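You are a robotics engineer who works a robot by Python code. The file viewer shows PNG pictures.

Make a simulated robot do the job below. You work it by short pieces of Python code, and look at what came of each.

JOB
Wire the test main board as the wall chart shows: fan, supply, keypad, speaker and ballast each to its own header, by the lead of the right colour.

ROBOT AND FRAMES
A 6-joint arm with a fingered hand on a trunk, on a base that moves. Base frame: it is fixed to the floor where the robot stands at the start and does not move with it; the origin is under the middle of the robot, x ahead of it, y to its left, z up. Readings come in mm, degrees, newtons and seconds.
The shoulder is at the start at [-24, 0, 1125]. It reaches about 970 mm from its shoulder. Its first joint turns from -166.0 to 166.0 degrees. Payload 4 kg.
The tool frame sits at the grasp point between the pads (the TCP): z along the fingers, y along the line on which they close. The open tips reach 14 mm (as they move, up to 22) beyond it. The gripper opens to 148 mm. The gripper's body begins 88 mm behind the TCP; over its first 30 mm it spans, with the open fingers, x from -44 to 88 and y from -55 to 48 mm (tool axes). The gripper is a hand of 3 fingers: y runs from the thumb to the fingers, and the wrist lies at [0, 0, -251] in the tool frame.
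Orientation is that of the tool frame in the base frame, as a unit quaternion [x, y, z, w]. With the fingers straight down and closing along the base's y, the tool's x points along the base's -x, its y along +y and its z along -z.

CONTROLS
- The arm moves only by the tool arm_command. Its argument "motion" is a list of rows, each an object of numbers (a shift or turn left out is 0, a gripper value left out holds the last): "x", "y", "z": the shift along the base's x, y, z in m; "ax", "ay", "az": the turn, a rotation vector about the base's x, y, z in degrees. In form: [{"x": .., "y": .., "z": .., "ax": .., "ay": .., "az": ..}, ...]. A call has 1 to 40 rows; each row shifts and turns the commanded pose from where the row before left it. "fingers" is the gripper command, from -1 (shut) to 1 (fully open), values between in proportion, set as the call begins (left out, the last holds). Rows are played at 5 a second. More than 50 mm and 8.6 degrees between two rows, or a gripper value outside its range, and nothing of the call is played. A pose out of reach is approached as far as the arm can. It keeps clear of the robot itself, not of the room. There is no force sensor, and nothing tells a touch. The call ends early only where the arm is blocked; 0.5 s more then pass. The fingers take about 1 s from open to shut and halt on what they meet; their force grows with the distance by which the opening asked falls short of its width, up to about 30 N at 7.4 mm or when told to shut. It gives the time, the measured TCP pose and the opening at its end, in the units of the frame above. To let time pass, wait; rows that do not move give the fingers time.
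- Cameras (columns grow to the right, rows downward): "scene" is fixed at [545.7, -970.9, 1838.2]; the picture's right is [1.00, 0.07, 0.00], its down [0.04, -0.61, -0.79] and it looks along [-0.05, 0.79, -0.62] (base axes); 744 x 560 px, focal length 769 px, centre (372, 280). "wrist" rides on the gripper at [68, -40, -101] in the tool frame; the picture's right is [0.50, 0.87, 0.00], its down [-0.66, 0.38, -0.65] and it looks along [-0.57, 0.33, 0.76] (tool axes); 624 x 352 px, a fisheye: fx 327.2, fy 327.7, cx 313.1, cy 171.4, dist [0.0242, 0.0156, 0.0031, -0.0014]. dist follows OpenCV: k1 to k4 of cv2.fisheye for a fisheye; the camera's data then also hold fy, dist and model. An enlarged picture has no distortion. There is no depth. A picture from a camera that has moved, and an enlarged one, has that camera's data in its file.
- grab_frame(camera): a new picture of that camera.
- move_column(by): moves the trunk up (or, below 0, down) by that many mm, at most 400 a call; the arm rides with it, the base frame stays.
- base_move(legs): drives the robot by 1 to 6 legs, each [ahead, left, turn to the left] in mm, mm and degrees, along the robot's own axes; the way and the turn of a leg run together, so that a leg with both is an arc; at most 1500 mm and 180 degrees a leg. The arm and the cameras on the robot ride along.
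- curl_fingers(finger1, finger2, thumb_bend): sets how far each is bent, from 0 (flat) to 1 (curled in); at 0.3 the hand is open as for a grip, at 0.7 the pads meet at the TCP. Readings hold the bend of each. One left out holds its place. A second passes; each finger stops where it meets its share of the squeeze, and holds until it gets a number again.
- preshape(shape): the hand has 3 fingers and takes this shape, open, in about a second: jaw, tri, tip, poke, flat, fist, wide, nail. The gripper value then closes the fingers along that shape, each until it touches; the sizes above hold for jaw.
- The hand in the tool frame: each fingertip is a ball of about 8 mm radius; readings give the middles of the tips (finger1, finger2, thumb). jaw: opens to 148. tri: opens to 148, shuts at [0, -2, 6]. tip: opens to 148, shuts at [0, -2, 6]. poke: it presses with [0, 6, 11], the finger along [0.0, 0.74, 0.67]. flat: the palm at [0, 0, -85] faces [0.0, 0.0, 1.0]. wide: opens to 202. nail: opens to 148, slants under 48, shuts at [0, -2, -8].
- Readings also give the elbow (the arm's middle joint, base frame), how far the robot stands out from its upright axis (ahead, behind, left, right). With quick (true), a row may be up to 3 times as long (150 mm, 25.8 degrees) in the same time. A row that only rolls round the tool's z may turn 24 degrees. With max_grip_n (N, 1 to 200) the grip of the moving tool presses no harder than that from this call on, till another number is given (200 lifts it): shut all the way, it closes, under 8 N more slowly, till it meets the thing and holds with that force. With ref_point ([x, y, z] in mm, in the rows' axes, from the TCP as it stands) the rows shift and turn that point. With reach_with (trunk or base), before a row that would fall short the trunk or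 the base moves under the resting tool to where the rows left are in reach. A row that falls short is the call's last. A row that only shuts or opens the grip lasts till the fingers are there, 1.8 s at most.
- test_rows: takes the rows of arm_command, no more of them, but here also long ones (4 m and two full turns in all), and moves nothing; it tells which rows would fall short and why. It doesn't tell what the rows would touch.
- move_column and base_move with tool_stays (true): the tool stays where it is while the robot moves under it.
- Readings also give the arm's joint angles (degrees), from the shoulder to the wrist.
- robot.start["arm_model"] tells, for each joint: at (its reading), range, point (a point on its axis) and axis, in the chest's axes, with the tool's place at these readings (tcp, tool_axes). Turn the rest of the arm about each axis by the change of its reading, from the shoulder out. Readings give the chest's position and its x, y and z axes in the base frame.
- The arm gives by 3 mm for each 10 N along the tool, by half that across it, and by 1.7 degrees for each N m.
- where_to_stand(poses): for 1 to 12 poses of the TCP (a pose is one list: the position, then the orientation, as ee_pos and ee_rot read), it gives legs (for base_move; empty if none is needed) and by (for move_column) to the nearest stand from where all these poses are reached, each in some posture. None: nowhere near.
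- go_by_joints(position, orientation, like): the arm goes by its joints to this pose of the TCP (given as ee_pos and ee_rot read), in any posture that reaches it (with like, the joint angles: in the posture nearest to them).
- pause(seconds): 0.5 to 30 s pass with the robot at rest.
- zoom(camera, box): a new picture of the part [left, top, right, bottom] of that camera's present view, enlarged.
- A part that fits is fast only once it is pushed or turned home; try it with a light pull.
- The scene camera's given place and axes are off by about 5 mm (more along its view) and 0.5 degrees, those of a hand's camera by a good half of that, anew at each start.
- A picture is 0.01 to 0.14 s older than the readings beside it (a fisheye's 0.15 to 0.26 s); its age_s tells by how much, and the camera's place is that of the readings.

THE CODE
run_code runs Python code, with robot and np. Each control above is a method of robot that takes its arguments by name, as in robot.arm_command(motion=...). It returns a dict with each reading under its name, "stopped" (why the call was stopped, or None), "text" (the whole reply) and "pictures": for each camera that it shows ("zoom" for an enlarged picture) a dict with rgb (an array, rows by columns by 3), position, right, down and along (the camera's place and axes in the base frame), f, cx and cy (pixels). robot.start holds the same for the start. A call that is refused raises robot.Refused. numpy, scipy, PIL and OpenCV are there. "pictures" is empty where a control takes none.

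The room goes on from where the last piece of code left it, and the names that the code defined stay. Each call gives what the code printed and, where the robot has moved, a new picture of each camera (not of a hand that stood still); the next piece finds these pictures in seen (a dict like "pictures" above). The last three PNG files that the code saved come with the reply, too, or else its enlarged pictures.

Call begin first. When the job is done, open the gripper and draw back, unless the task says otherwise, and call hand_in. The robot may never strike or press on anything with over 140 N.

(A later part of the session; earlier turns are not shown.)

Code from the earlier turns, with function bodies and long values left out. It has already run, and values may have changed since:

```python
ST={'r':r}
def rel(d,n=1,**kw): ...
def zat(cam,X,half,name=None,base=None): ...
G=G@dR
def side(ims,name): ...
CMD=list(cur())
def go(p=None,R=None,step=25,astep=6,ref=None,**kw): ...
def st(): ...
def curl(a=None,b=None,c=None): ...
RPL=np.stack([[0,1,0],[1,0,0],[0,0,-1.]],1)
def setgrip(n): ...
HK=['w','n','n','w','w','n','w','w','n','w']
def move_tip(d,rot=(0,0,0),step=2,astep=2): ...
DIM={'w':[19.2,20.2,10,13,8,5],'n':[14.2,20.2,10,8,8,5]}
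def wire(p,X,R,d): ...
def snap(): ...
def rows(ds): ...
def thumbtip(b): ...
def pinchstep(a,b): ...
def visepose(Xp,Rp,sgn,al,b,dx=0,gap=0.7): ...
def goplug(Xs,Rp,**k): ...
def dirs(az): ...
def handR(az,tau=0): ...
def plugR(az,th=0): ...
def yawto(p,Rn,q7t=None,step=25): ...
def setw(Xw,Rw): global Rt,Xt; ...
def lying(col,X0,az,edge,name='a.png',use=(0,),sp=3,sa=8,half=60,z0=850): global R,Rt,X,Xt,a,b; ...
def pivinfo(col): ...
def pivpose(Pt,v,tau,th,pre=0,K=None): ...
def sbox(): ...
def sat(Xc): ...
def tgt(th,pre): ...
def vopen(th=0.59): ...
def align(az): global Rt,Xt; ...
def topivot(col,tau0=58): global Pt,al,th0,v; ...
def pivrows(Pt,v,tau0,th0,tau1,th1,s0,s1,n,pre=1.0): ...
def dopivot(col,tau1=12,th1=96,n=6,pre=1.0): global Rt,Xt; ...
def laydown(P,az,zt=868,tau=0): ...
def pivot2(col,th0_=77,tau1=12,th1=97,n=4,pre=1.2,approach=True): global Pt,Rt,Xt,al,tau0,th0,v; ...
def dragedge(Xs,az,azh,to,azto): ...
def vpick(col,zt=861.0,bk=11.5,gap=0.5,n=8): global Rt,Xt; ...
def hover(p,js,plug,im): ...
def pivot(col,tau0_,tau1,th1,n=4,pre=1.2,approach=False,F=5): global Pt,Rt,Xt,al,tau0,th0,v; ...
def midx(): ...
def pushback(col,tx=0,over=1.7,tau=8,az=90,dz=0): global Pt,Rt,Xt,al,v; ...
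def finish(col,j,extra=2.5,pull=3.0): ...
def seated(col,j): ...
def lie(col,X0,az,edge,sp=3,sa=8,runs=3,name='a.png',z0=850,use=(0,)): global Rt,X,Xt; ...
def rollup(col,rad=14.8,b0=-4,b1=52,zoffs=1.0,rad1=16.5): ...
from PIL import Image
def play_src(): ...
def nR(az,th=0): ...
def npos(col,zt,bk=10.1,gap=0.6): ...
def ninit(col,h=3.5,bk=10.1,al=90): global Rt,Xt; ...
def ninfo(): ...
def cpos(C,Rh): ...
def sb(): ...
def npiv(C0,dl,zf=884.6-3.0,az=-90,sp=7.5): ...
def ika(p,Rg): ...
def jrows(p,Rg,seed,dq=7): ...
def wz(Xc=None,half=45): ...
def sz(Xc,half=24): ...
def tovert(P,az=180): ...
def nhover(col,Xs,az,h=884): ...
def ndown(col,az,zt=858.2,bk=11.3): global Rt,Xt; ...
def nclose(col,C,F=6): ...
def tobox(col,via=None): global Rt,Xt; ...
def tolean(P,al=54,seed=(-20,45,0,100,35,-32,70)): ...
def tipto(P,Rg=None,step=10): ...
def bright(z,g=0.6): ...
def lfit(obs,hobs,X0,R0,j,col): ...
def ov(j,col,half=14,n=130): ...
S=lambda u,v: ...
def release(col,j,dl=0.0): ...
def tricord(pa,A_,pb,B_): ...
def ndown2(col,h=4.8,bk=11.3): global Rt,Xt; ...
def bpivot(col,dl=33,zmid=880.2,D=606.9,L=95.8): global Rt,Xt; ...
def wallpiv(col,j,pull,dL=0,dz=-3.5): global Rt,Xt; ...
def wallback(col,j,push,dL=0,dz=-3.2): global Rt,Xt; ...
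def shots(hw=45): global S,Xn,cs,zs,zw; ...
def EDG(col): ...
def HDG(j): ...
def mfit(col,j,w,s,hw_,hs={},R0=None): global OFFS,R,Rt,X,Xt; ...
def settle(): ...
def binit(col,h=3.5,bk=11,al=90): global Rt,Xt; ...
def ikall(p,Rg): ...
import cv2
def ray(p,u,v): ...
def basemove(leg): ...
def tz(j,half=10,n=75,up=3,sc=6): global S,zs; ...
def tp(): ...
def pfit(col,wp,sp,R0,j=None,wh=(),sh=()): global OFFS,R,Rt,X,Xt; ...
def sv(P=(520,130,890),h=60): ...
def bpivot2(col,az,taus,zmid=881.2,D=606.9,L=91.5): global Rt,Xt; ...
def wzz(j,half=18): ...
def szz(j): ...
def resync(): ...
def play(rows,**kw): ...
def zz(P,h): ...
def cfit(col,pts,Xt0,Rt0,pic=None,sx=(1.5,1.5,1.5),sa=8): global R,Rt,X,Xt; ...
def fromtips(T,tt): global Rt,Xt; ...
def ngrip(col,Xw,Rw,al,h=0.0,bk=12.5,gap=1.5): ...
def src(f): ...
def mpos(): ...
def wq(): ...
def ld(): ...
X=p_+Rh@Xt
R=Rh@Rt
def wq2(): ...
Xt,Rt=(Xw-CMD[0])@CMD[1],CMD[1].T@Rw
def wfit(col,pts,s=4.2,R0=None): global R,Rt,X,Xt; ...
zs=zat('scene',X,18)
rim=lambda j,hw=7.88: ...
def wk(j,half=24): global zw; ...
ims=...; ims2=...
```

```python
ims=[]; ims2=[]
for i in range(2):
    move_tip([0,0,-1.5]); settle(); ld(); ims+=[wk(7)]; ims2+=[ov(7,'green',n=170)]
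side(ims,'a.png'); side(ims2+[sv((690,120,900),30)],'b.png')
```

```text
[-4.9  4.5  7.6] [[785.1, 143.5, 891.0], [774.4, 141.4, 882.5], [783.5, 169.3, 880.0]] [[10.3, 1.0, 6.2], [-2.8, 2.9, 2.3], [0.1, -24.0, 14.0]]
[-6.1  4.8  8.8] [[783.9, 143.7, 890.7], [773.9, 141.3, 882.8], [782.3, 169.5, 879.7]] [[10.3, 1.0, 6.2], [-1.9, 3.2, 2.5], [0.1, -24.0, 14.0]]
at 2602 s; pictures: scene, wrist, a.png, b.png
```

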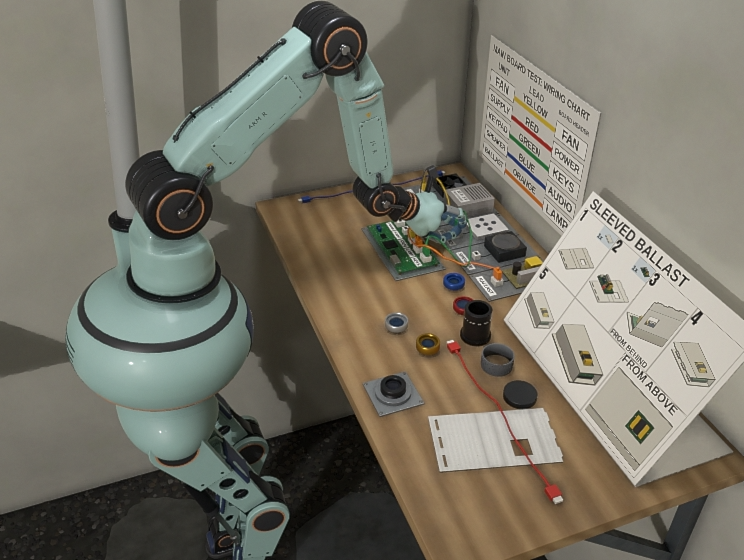

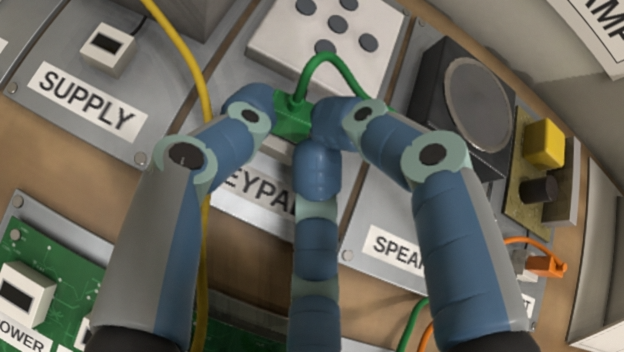

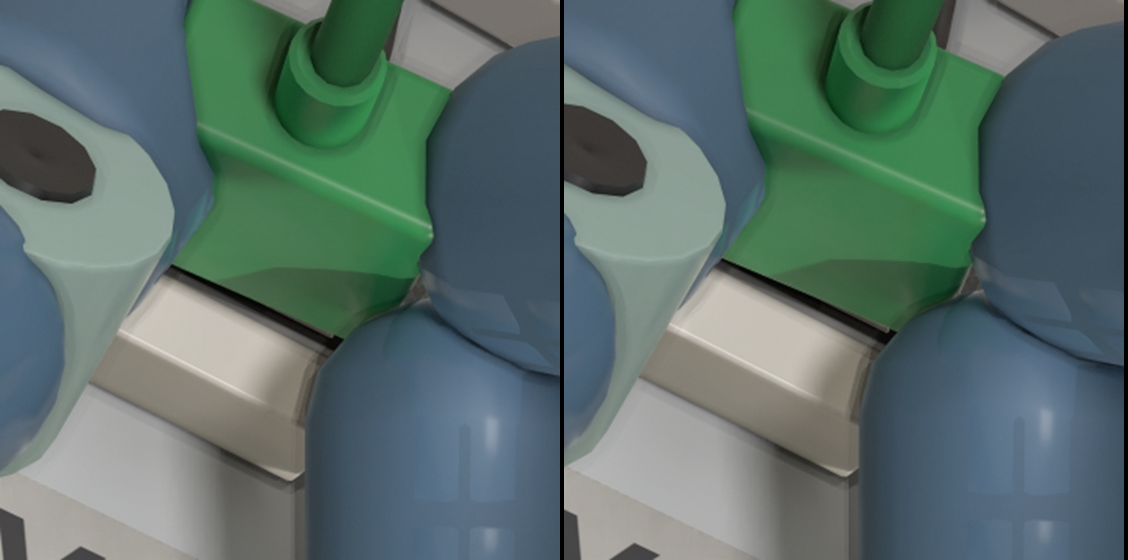

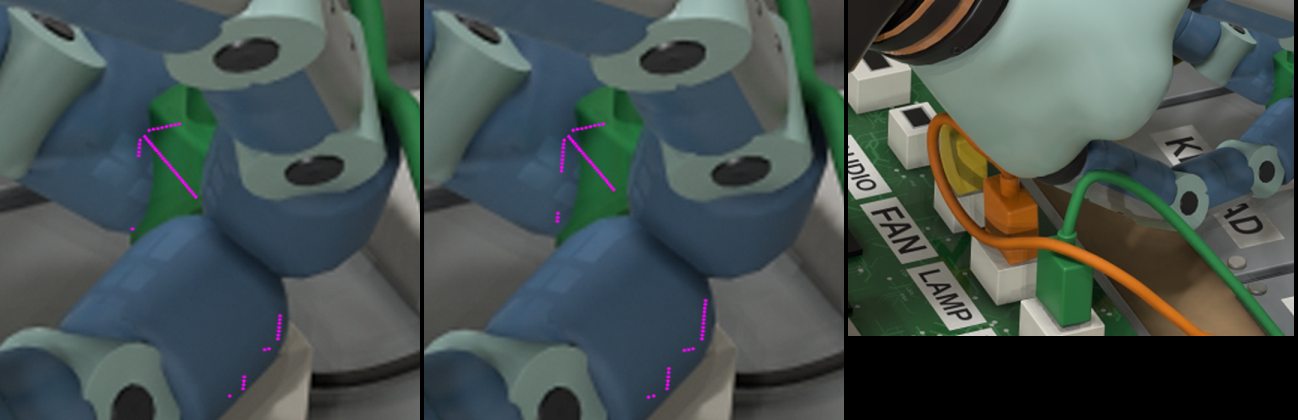

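```python
ims=[]; ims2=[]
move_tip([0,0,-1.2],rot=(0,2.5,0)); settle(); ld(); ims+=[wk(7)]; ims2+=[ov(7,'green',n=170)]
print(np.degrees(np.arccos(-CMD[1][2,2])))
move_tip([0,0,-1.3]); settle(); ld(); ims+=[wk(7)]; ims2+=[ov(7,'green',n=170)]
side(ims,'a.png'); side(ims2+[sv((690,120,900),30)],'b.png')
```

```text
[-4.8  4.9  9. ] [[785.7, 144.5, 890.3], [776.4, 141.5, 882.2], [784.8, 169.7, 879.1]] [[10.1, 0.2, 5.3], [-1.9, 3.2, 2.5], [0.1, -24.0, 14.0]]
52.63748206914103
[-4.6  4.8  9.8] [[785.9, 144.4, 889.7], [776.5, 141.4, 881.7], [785.0, 169.6, 878.5]] [[10.1, 0.2, 5.3], [-1.9, 3.2, 2.5], [0.1, -24.0, 14.0]]
at 2604 s; pictures: scene, wrist, a.png, b.png
```

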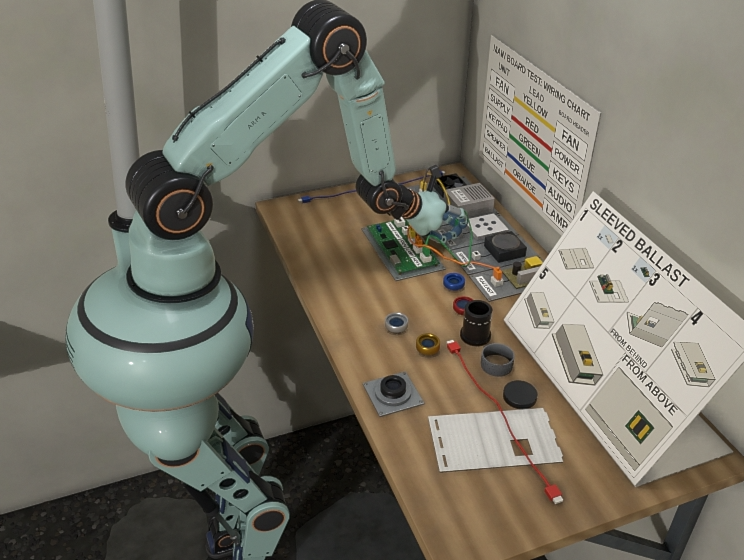

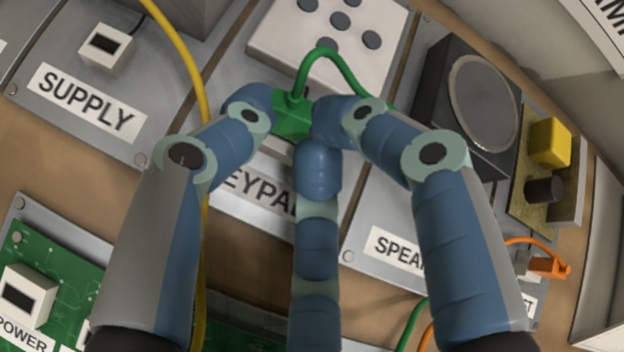

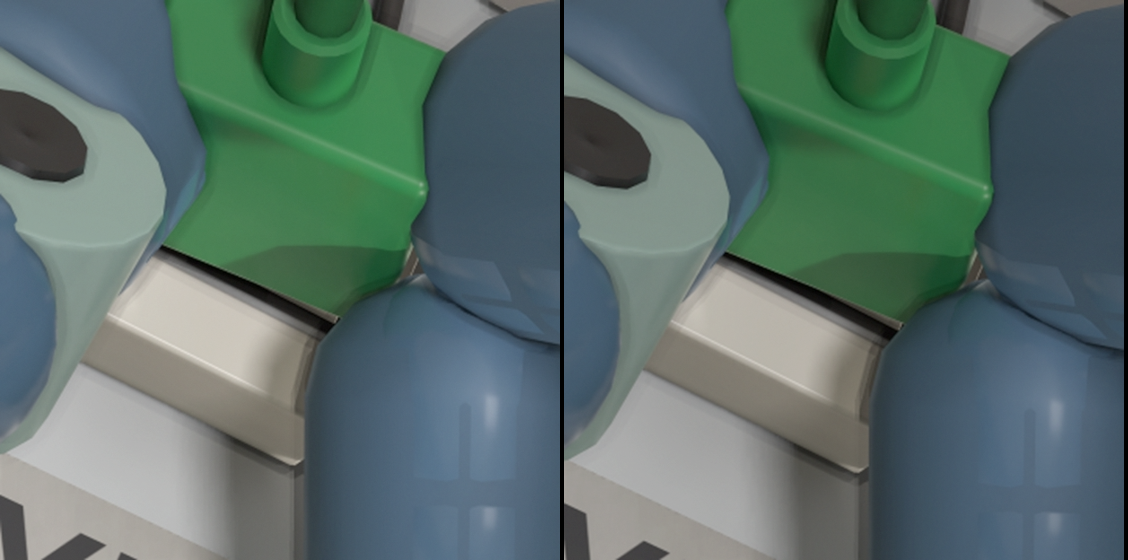

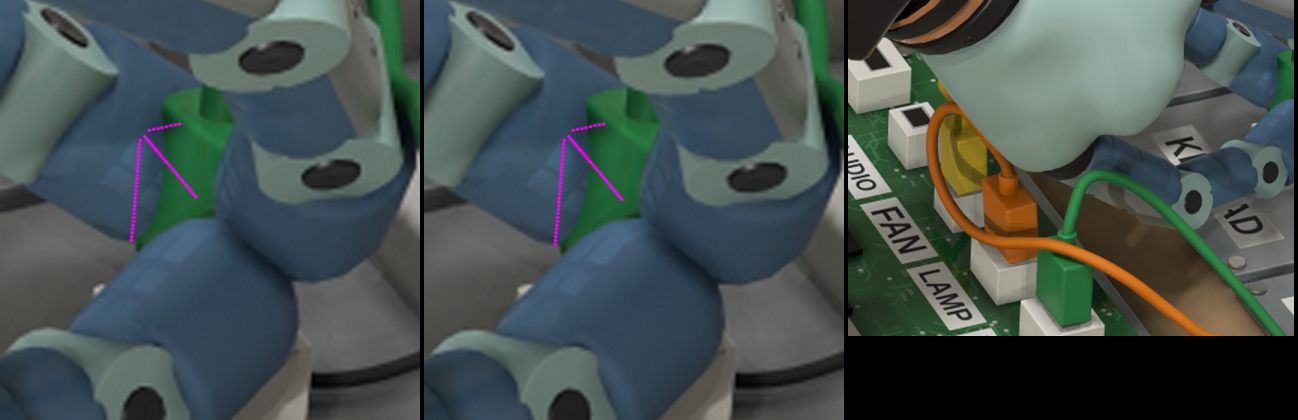

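```python
ims=[]; ims2=[]
move_tip([-1.3,0,0.3],rot=(0,0,-3.5)); settle(); ld(); ims+=[wk(7)]; ims2+=[ov(7,'green',n=170)]
move_tip([-0.5,0,-1.2]); settle(); ld(); ims+=[wk(7)]; ims2+=[ov(7,'green',n=170)]
side(ims,'a.png'); side(ims2+[sv((690,120,900),30)],'b.png')
```

```text
[-5.5  3.9  8.2] [[782.9, 143.6, 888.4], [774.6, 141.2, 880.9], [783.2, 168.8, 877.1]] [[10.1, 0.2, 5.3], [-0.8, 3.1, 3.2], [0.1, -24.0, 14.0]]
[-4.7  3.3  7.4] [[783.3, 143.0, 886.4], [775.0, 140.5, 878.9], [783.7, 168.1, 875.1]] [[10.1, 0.2, 5.3], [-0.8, 3.1, 3.2], [0.1, -24.0, 14.0]]
at 2607 s; pictures: scene, wrist, a.png, b.png
```

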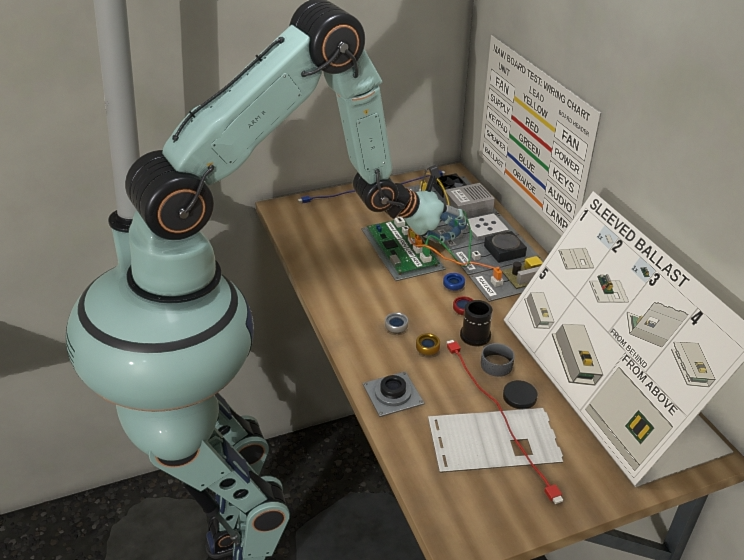

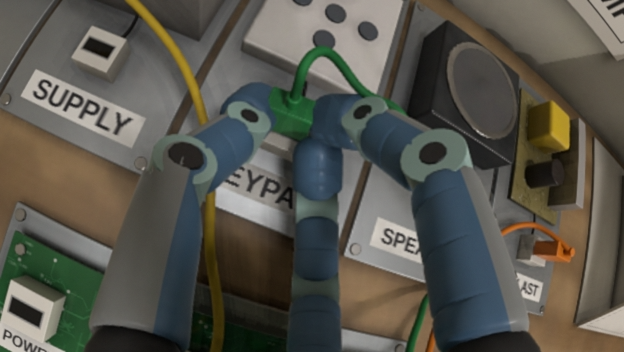

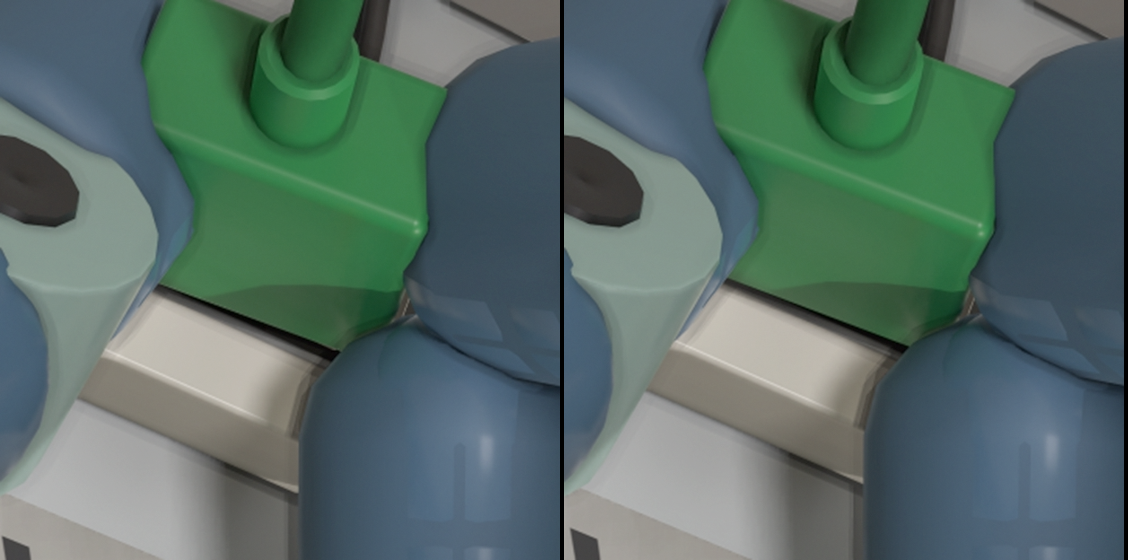

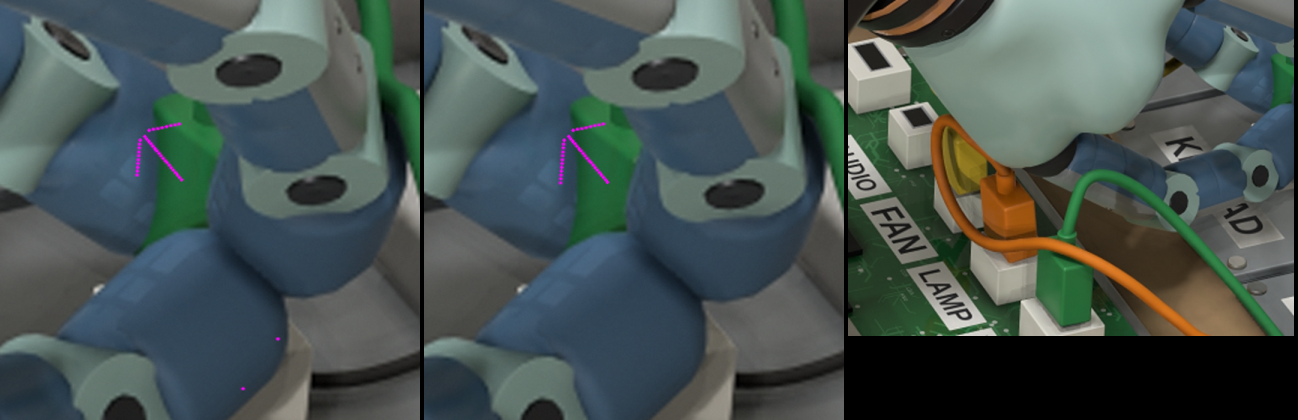

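```python
ims=[]; ims2=[]
setgrip(24); curl(0.70,0.70,0.75); settle(); ld(); ims+=[wk(7)]; ims2+=[ov(7,'green',n=170)]
side(ims,'a.png'); side(ims2+[sv((690,120,900),30)],'b.png'); print(ST['r']['bend'])
```

```text
[-6.8  4.2  7. ] [[780.9, 140.5, 883.4], [771.1, 140.7, 872.6], [780.3, 167.5, 875.6]] [[8.1, 3.7, 6.4], [-6.4, 4.2, 5.4], [0.2, -22.6, 12.3]]
[0.69, 0.7, 0.68]
at 2609 s; pictures: scene, wrist, a.png, b.png
```

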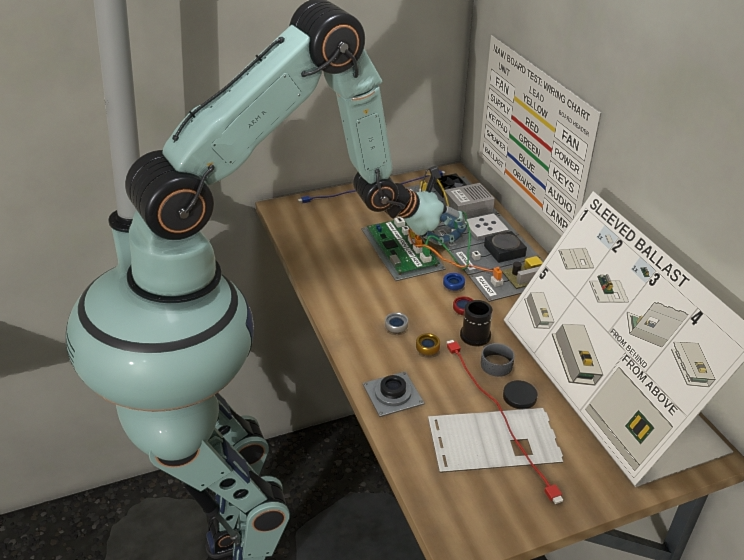

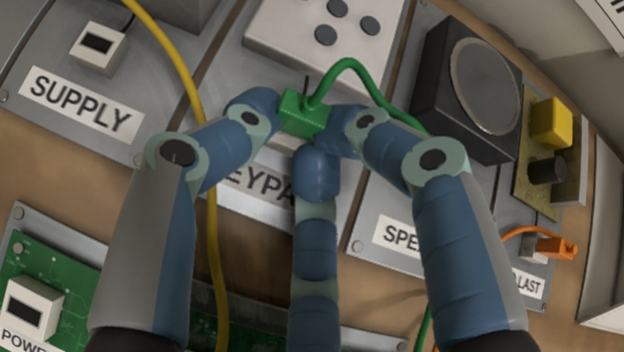

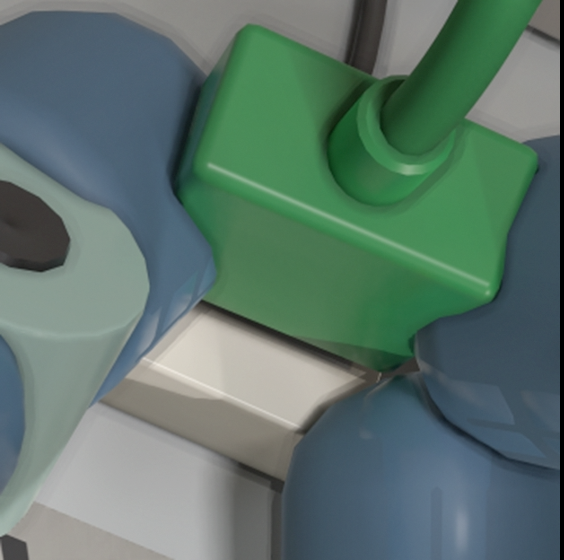

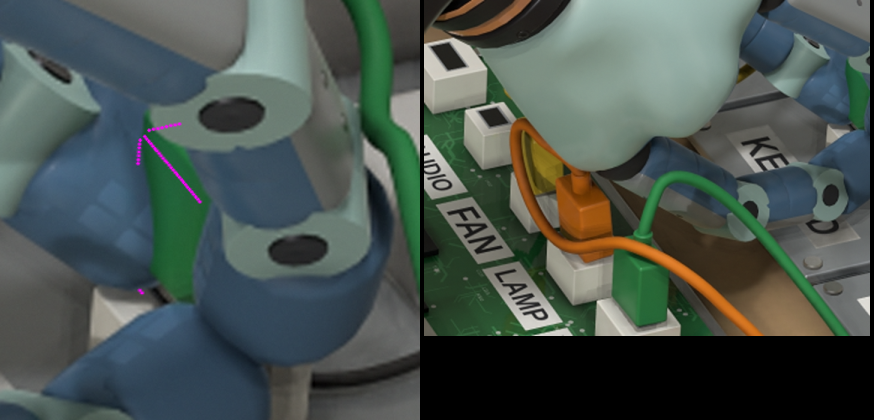

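```python
Xn=G[7]+[0,0,2]
zw=zat('wrist',G[7]+[0,0,6],40); Image.fromarray(bright(zw,0.8)).save('a.png')
im,P=tz(7,half=14,n=150,up=12,sc=3); Image.fromarray(im).save('b.png')
Image.fromarray(wire(zw,G[7],RPL,DIM['w'])).save('c.png')
print(P(G[7]+[-5,9.6,0]),P(G[7]+[-5,9.6,20.2]),P(G[7]+[-9,10,0]))
```

```text
[249. 579.] [279. 219.] [168. 591.]
at 2609 s; pictures: a.png, b.png, c.png
```

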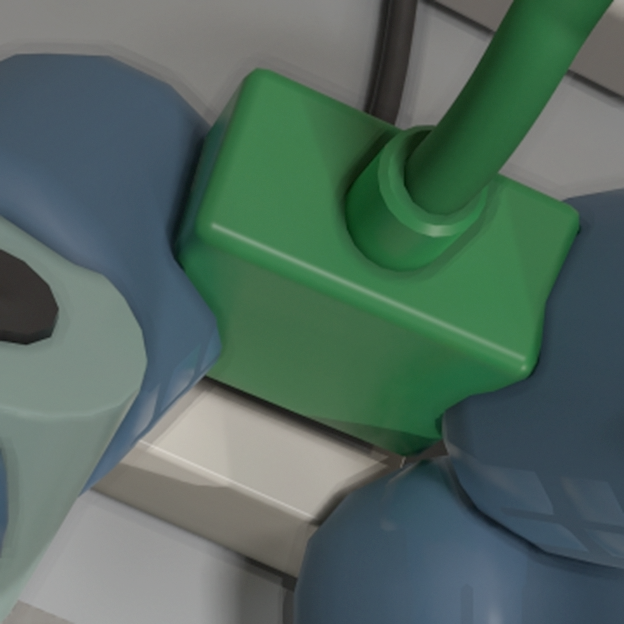

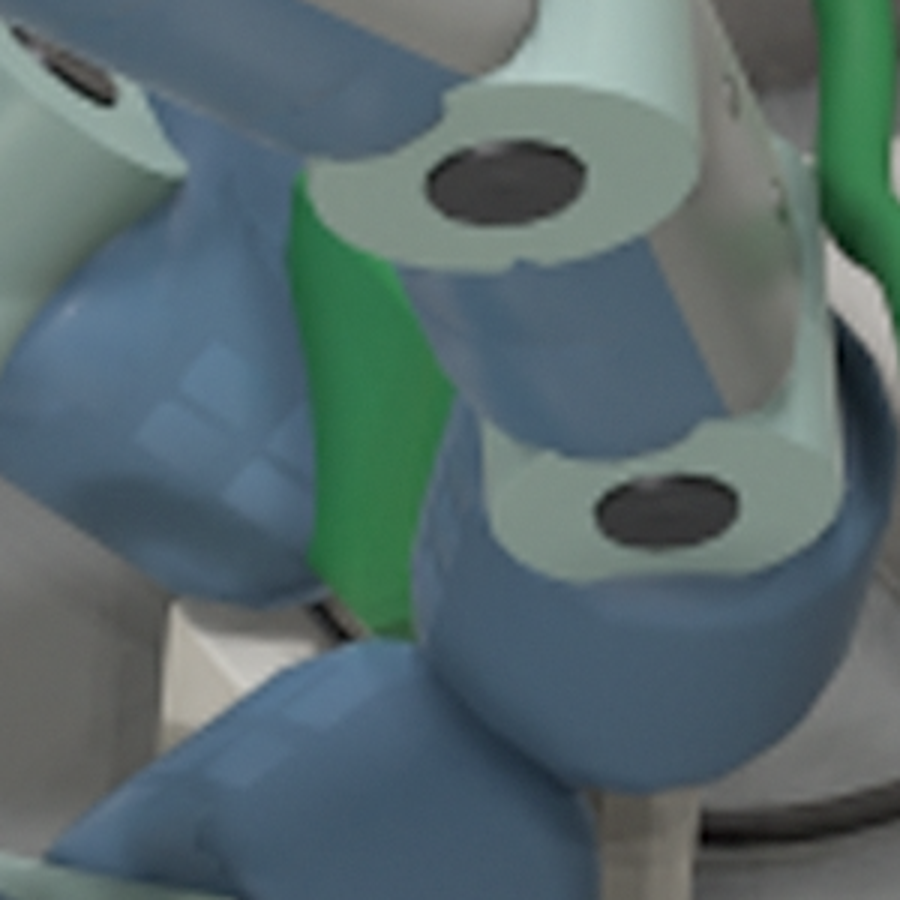

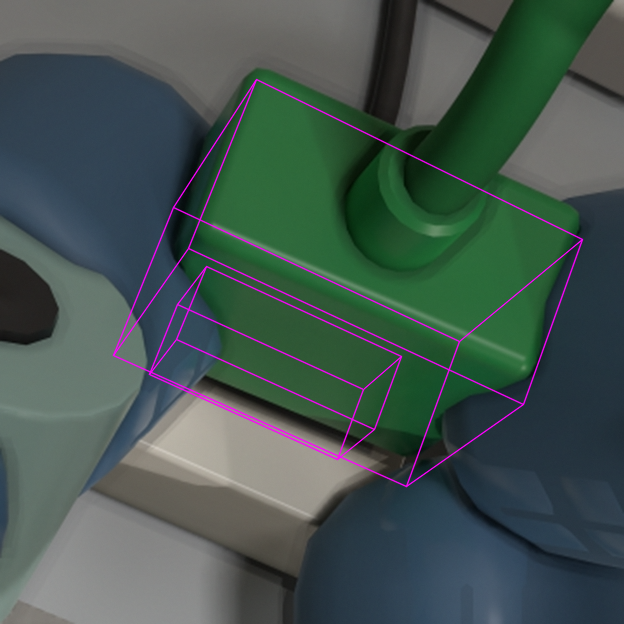

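```python
def tq(j):
    im,P=tz(j,half=14,n=110,up=9,sc=2); im=np.ascontiguousarray(im); hw=9.6 if HK[j]=='w' else 7.1
    for a_,b_ in (([-5,hw,0],[-5,-hw,0]),([-5,hw,20.2],[-5,-hw,20.2]),([-5,hw,0],[-5,hw,20.2])):
        cv2.line(im,tuple(P(G[j]+a_).astype(int).tolist()),tuple(P(G[j]+b_).astype(int).tolist()),(255,0,255),1)
    return im
ims=[]; ims2=[tq(7)]
move_tip([0,0.7,-2]); settle(); ld(); ims+=[wk(7)]; ims2+=[tq(7)]
move_tip([0,0,-1.8]); settle(); ld(); ims+=[wk(7)]; ims2+=[tq(7)]
side(ims,'a.png'); side(ims2+[sv((690,120,900),30)],'b.png')
```

```text
[-6.5  4.7  8.1] [[779.5, 139.6, 881.1], [771.7, 140.4, 871.1], [779.4, 165.8, 874.3]] [[6.0, 5.9, 5.8], [-6.7, 5.7, 5.9], [-0.6, -19.7, 11.4]]
[-5.3  5.   8.7] [[781.2, 139.9, 881.4], [772.9, 140.7, 869.5], [780.5, 166.2, 873.2]] [[7.6, 5.8, 5.3], [-6.9, 5.8, 6.2], [-0.6, -19.7, 11.4]]
at 2612 s; pictures: scene, wrist, a.png, b.png
```

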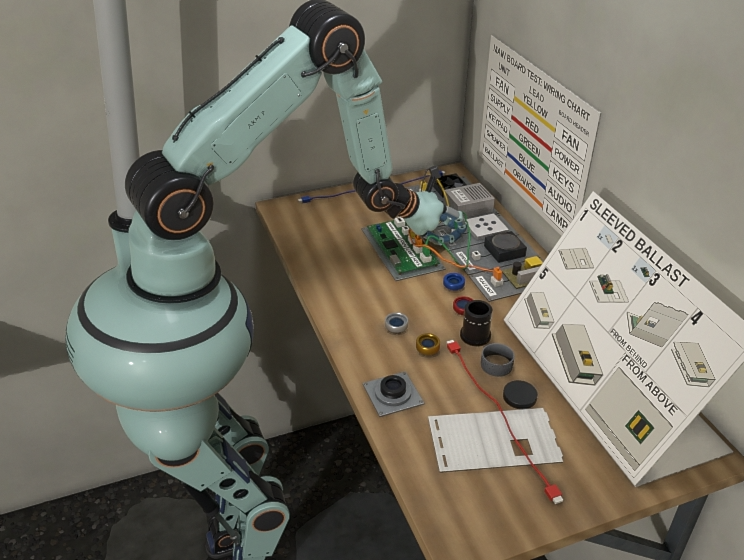

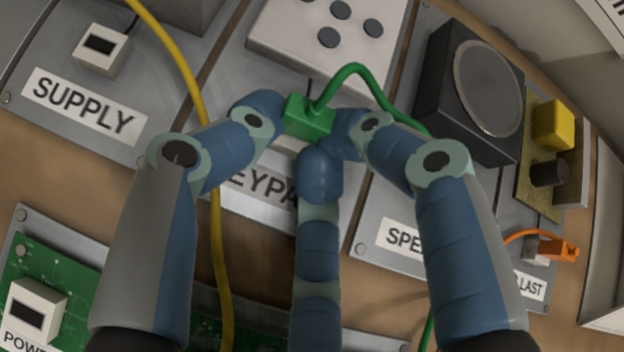

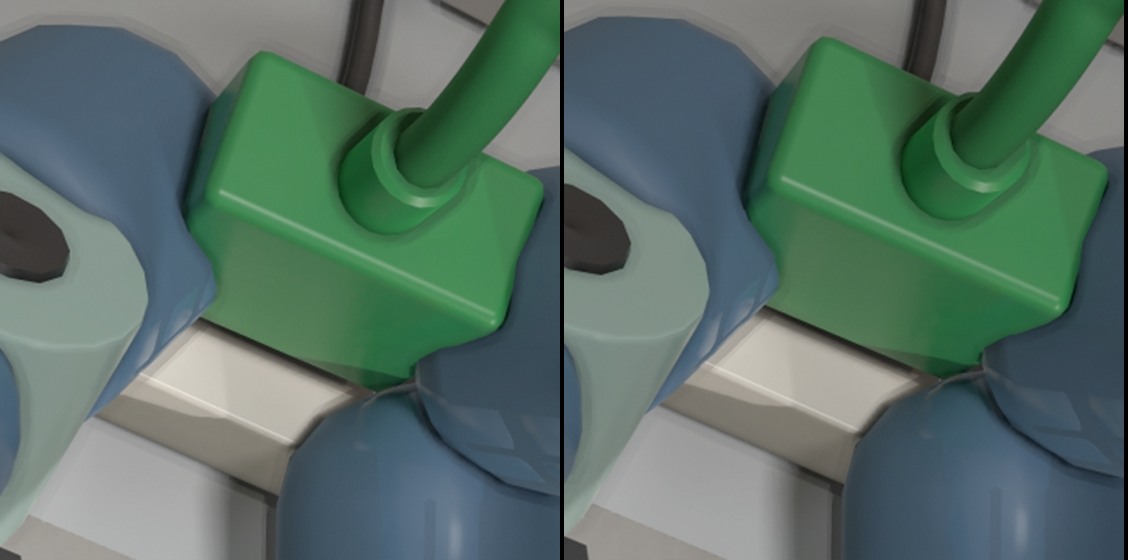

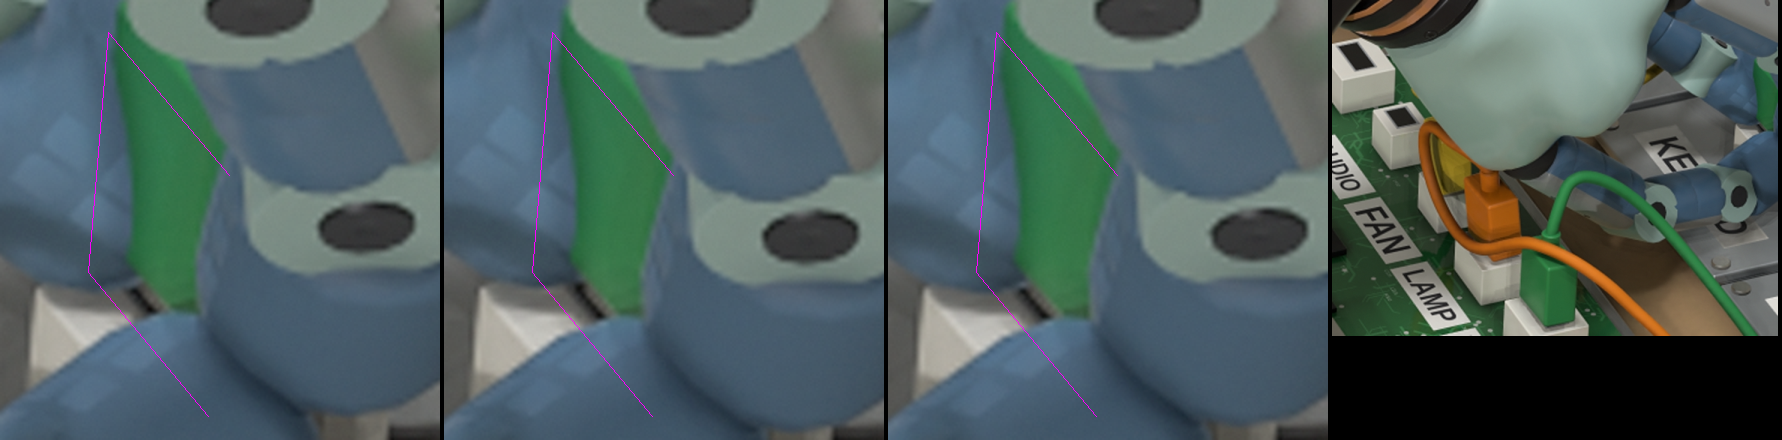

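```python
setw(G[7]+[0,0,4],RPL)
ims=[]; ims2=[]
move_tip([0,1.5,2.5]); settle(); ld(); ims+=[wk(7)]; ims2+=[tq(7)]
move_tip([0,1.5,0]); settle(); ld(); ims+=[wk(7)]; ims2+=[tq(7)]
side(ims,'a.png'); side(ims2+[sv((690,120,900),30)],'b.png')
```

```text
[-5.3  3.5  6.6] [[782.0, 141.1, 881.6], [772.9, 140.7, 869.9], [780.6, 166.1, 873.6]] [[7.9, 4.6, 6.1], [-6.9, 5.8, 6.2], [-0.6, -19.7, 11.4]]
[-5.2  2.2  6.6] [[782.1, 141.3, 881.6], [773.0, 140.9, 869.9], [780.6, 166.3, 873.6]] [[7.9, 4.6, 6.1], [-6.9, 5.8, 6.2], [-0.6, -19.7, 11.4]]
at 2614 s; pictures: scene, wrist, a.png, b.png
```

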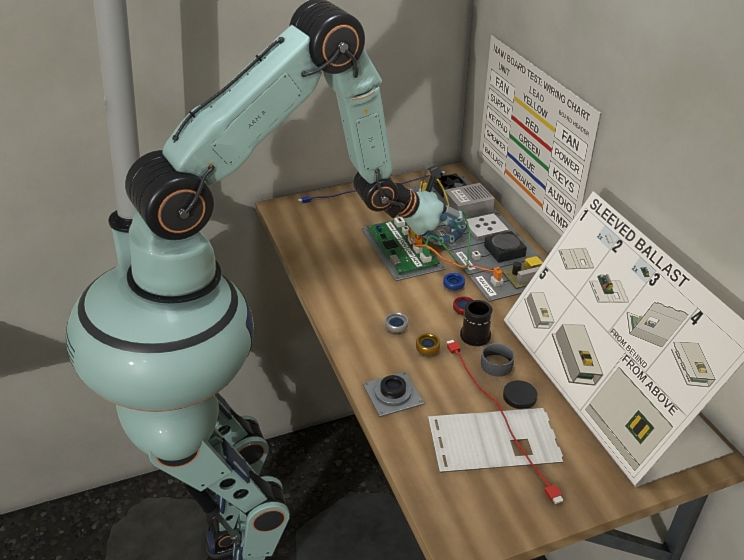

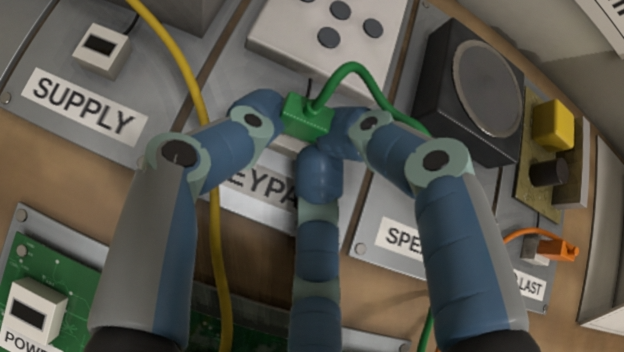

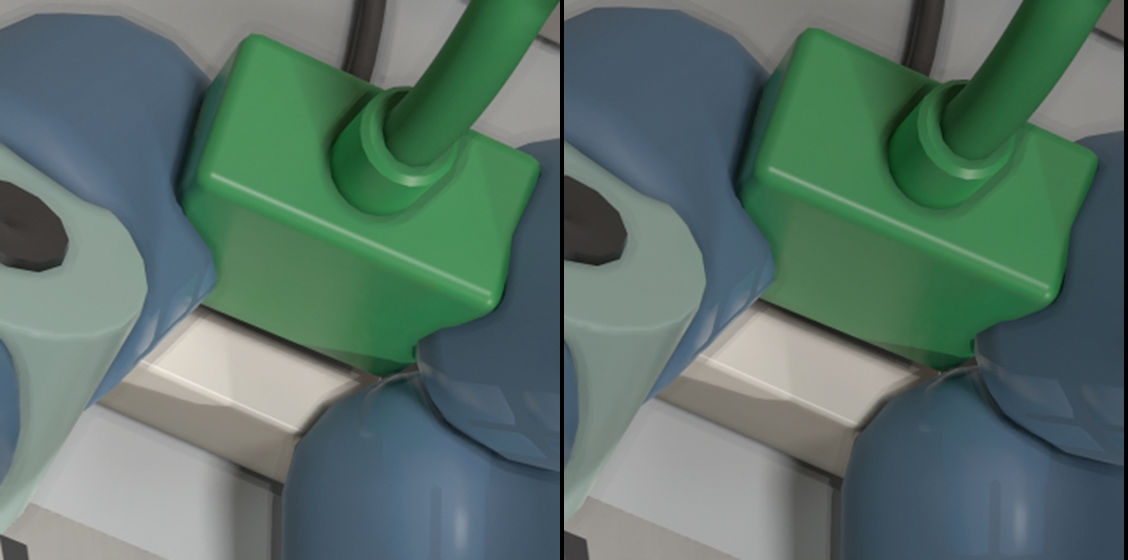

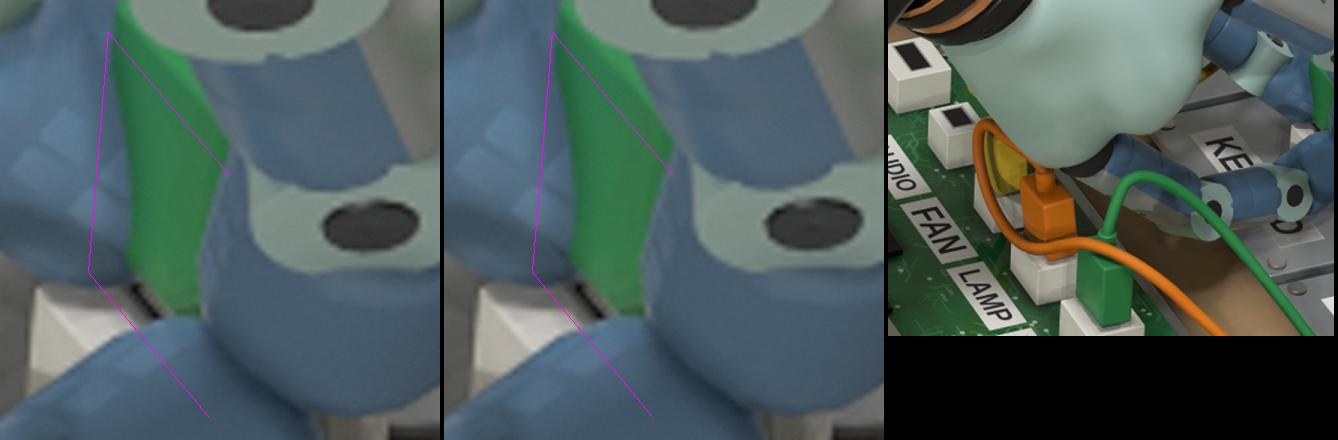

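```python
ims=[]; ims2=[]
move_tip([0,-1.5,2.0]); settle(); ld(); ims+=[wk(7)]; ims2+=[tq(7)]
setgrip(4); settle(); ld(); ims+=[wk(7)]; ims2+=[tq(7)]; print(ST['r']['bend'])
side(ims,'a.png'); side(ims2+[sv((690,120,900),30)],'b.png')
```

```text
[-5.   2.9  5.7] [[782.3, 140.6, 882.7], [773.2, 140.1, 871.0], [780.9, 165.5, 874.7]] [[7.9, 4.6, 6.1], [-6.9, 5.8, 6.2], [-0.6, -19.7, 11.4]]
[-5.1  3.3  5.7] [[782.8, 138.4, 882.4], [773.5, 139.4, 871.6], [781.6, 166.9, 874.9]] [[8.1, 7.2, 6.6], [-6.2, 6.9, 6.0], [0.0, -20.7, 12.0]]
[0.69, 0.7, 0.69]
at 2616 s; pictures: scene, wrist, a.png, b.png
```

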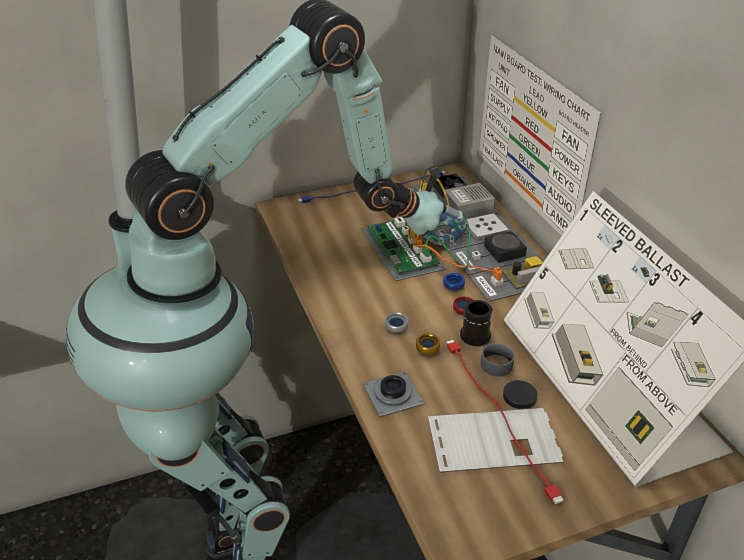

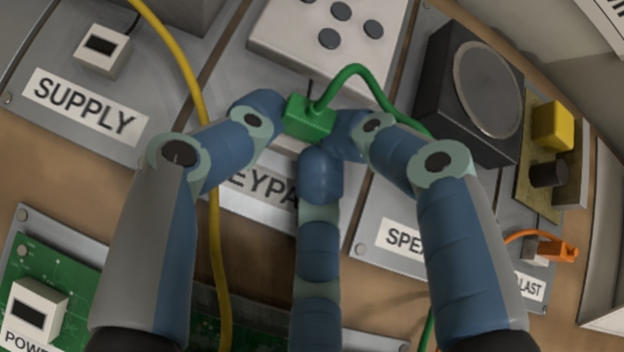

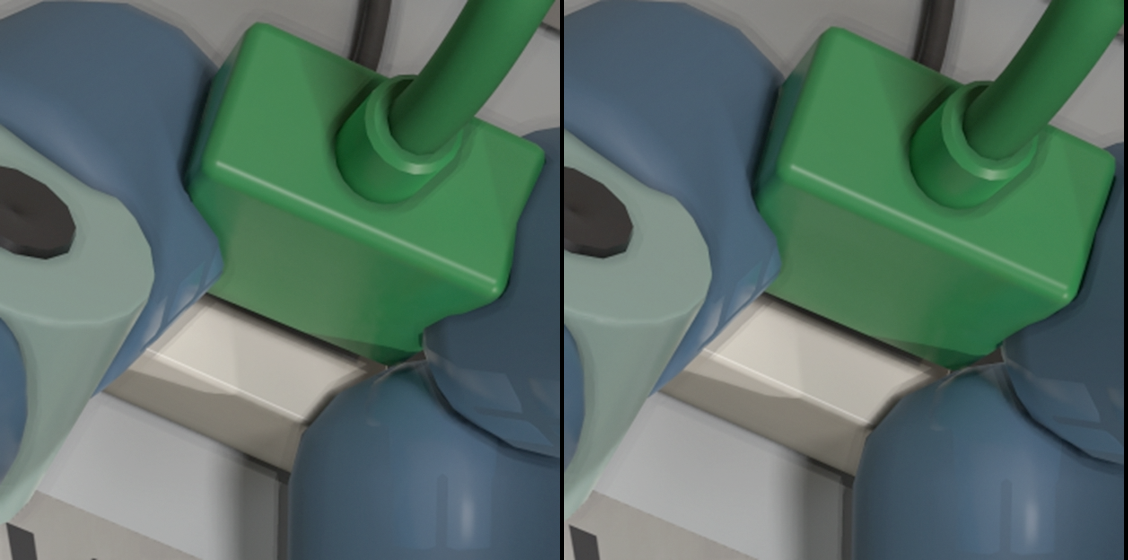

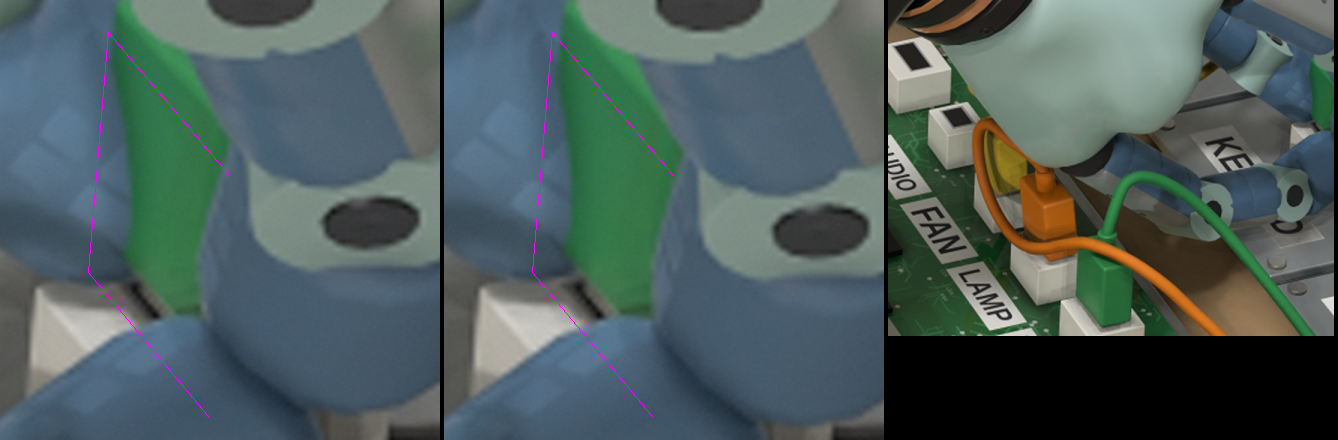

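```python
k=624/560; Xn=G[7]+[0,0,3]
im,P=tz(7,half=14,n=110,up=9,sc=2)
wp=[((9.6,-5,-20.2),(212*k,168*k)),((-9.6,-5,-20.2),(513*k,306*k)),((9.6,5,-20.2),(263*k,22*k)),((-9.6,5,-20.2),(556*k,152*k)),((-9.6,-5,0),(397*k,374*k))]
sp=[((9.6,-5,0),(120,247))]
wh=[(np.array([-9,10,0]),(134*k,350*k))]
sh=[(np.array([-9,10,0]),(35,285))]
pfit('green',wp,sp,RPL,7,wh,sh)
im1=wire(zw,zw['tool'][0]+zw['tool'][1]@Xt,R,DIM['w'])
side([im1,wire(zs,X,R,DIM['w'])],'a.png'); print([(X+R@v-G[7]).round(1) for v in ([9.6,0,0],[-9.6,0,0],[6.5,0,8],[-6.5,0,8])])
```

```text
res [-0.4  0.4 -1.3 -0.4  1.3 -1.1  0.7  0.8  0.9 -1.2 -2.2  0.8 -1.3  1.1  1.2 -1. ] cam [-0.1  2.8  0.7 -0.3  0.3  0.1]
X [785.4 157.3 868. ] tips [[-16.3, -2.2, -15.1], [-15.1, -11.8, -4.6], [12.3, -3.1, -7.5]] alpha 50.0
err (array([ 2.8,  2.3, -7.9]), array([ 0.1, -1.7,  0.9]))
[array([ 2.4, 11.9,  0.2]), array([ 2.7, -7.3,  0.1]), array([ 2.7,  8.8, -7.9]), array([ 2.9, -4.2, -7.9])]
at 2616 s; pictures: a.png
```

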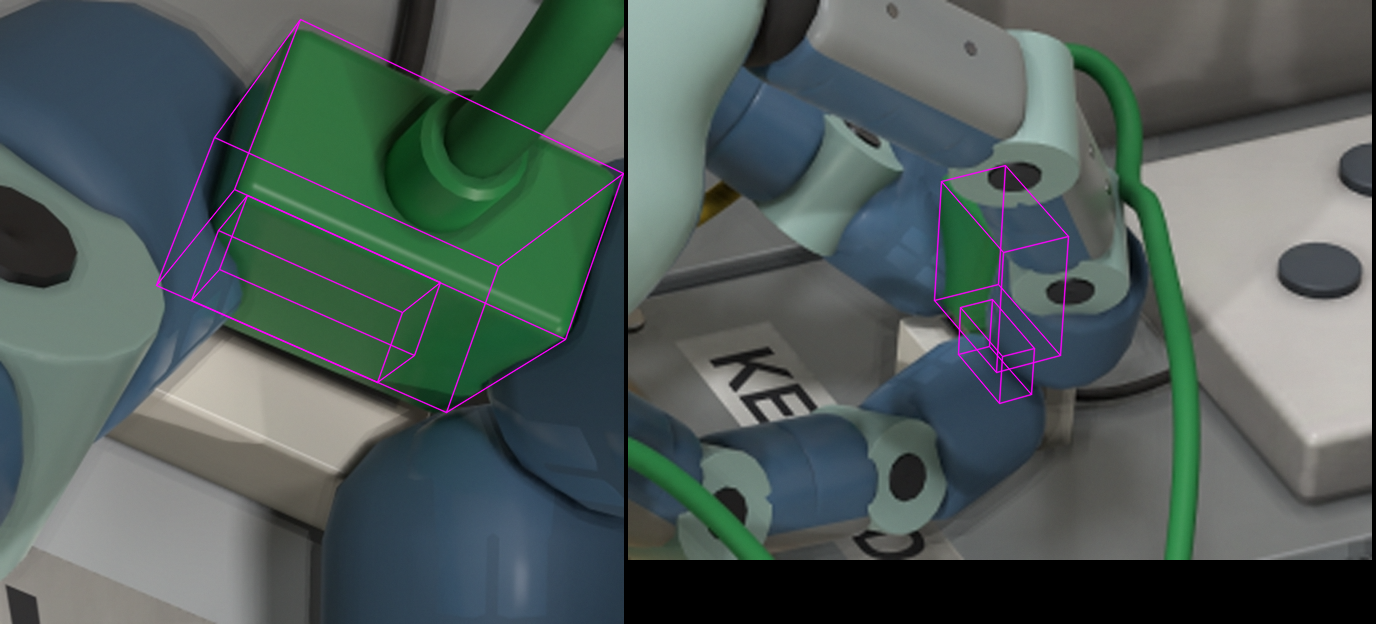

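```python
ims=[]; ims2=[]
curl(0.675,0.675,0.60); settle(); ld(); ims+=[wk(7)]; ims2+=[tq(7)]; print(ST['r']['bend'])
side(ims+ims2,'a.png')
```

```text
[-5.5  4.   3.7] [[783.2, 138.3, 882.3], [771.3, 138.1, 866.5], [779.2, 178.7, 875.0]] [[10.2, 7.9, 6.0], [-9.5, 9.1, 6.5], [-0.2, -31.9, 9.8]]
[0.67, 0.67, 0.62]
at 2618 s; pictures: scene, wrist, a.png
```

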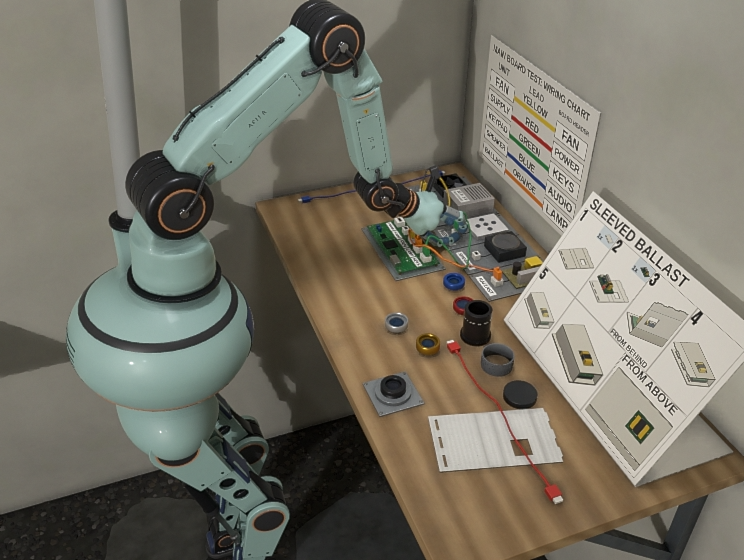

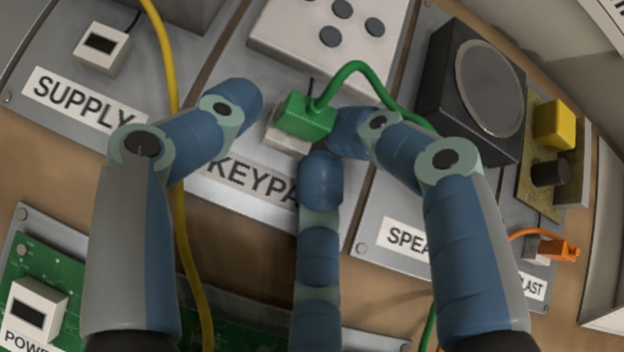

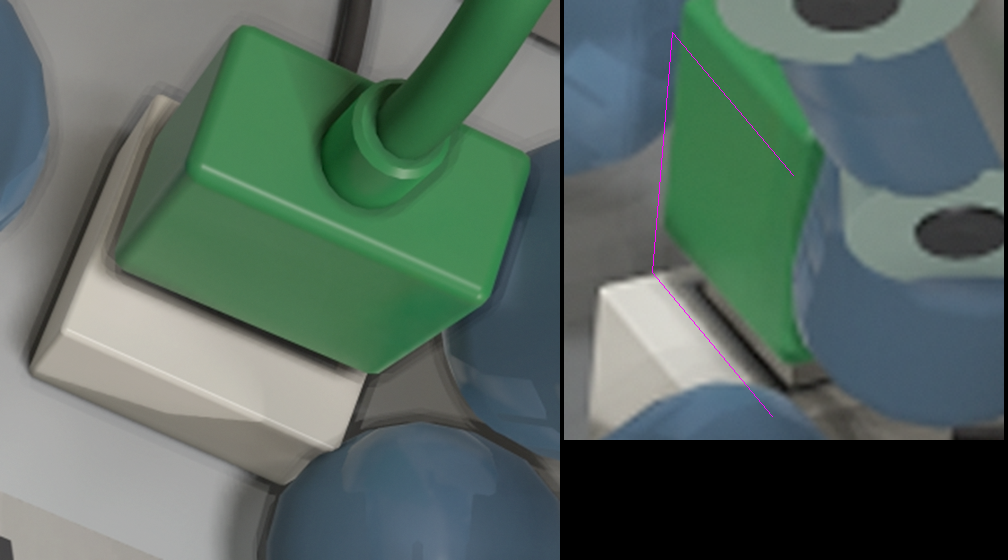

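```python
rel([-1,-1,6],3); settle(); ims=[tq(7)]
go(CMD[0]-CMD[1][:,2]*14+[0,0,6],None,step=4); settle(); ims+=[tq(7)]
go(CMD[0]-CMD[1][:,2]*20+[0,0,25],None,step=8); settle(); ims+=[tq(7)]
side(ims,'a.png'); Image.fromarray(zz((740,120,890),55)).save('b.png'); st()
```

```text
t 2623.7 p [743.3 143.2 935.7] -cmd [-6.3  3.6  3.1] [-0.5  0.6  0.5] q [-12.2, 34.1, 0.0, 127.0, 11.3, -39.1, 90.7] tips [[10.3, 6.9, 5.5], [-12.3, 7.2, 6.3], [0.0, -27.6, 6.0]] [0.67, 0.67, 0.6]
at 2624 s; pictures: scene, wrist, a.png, b.png
```

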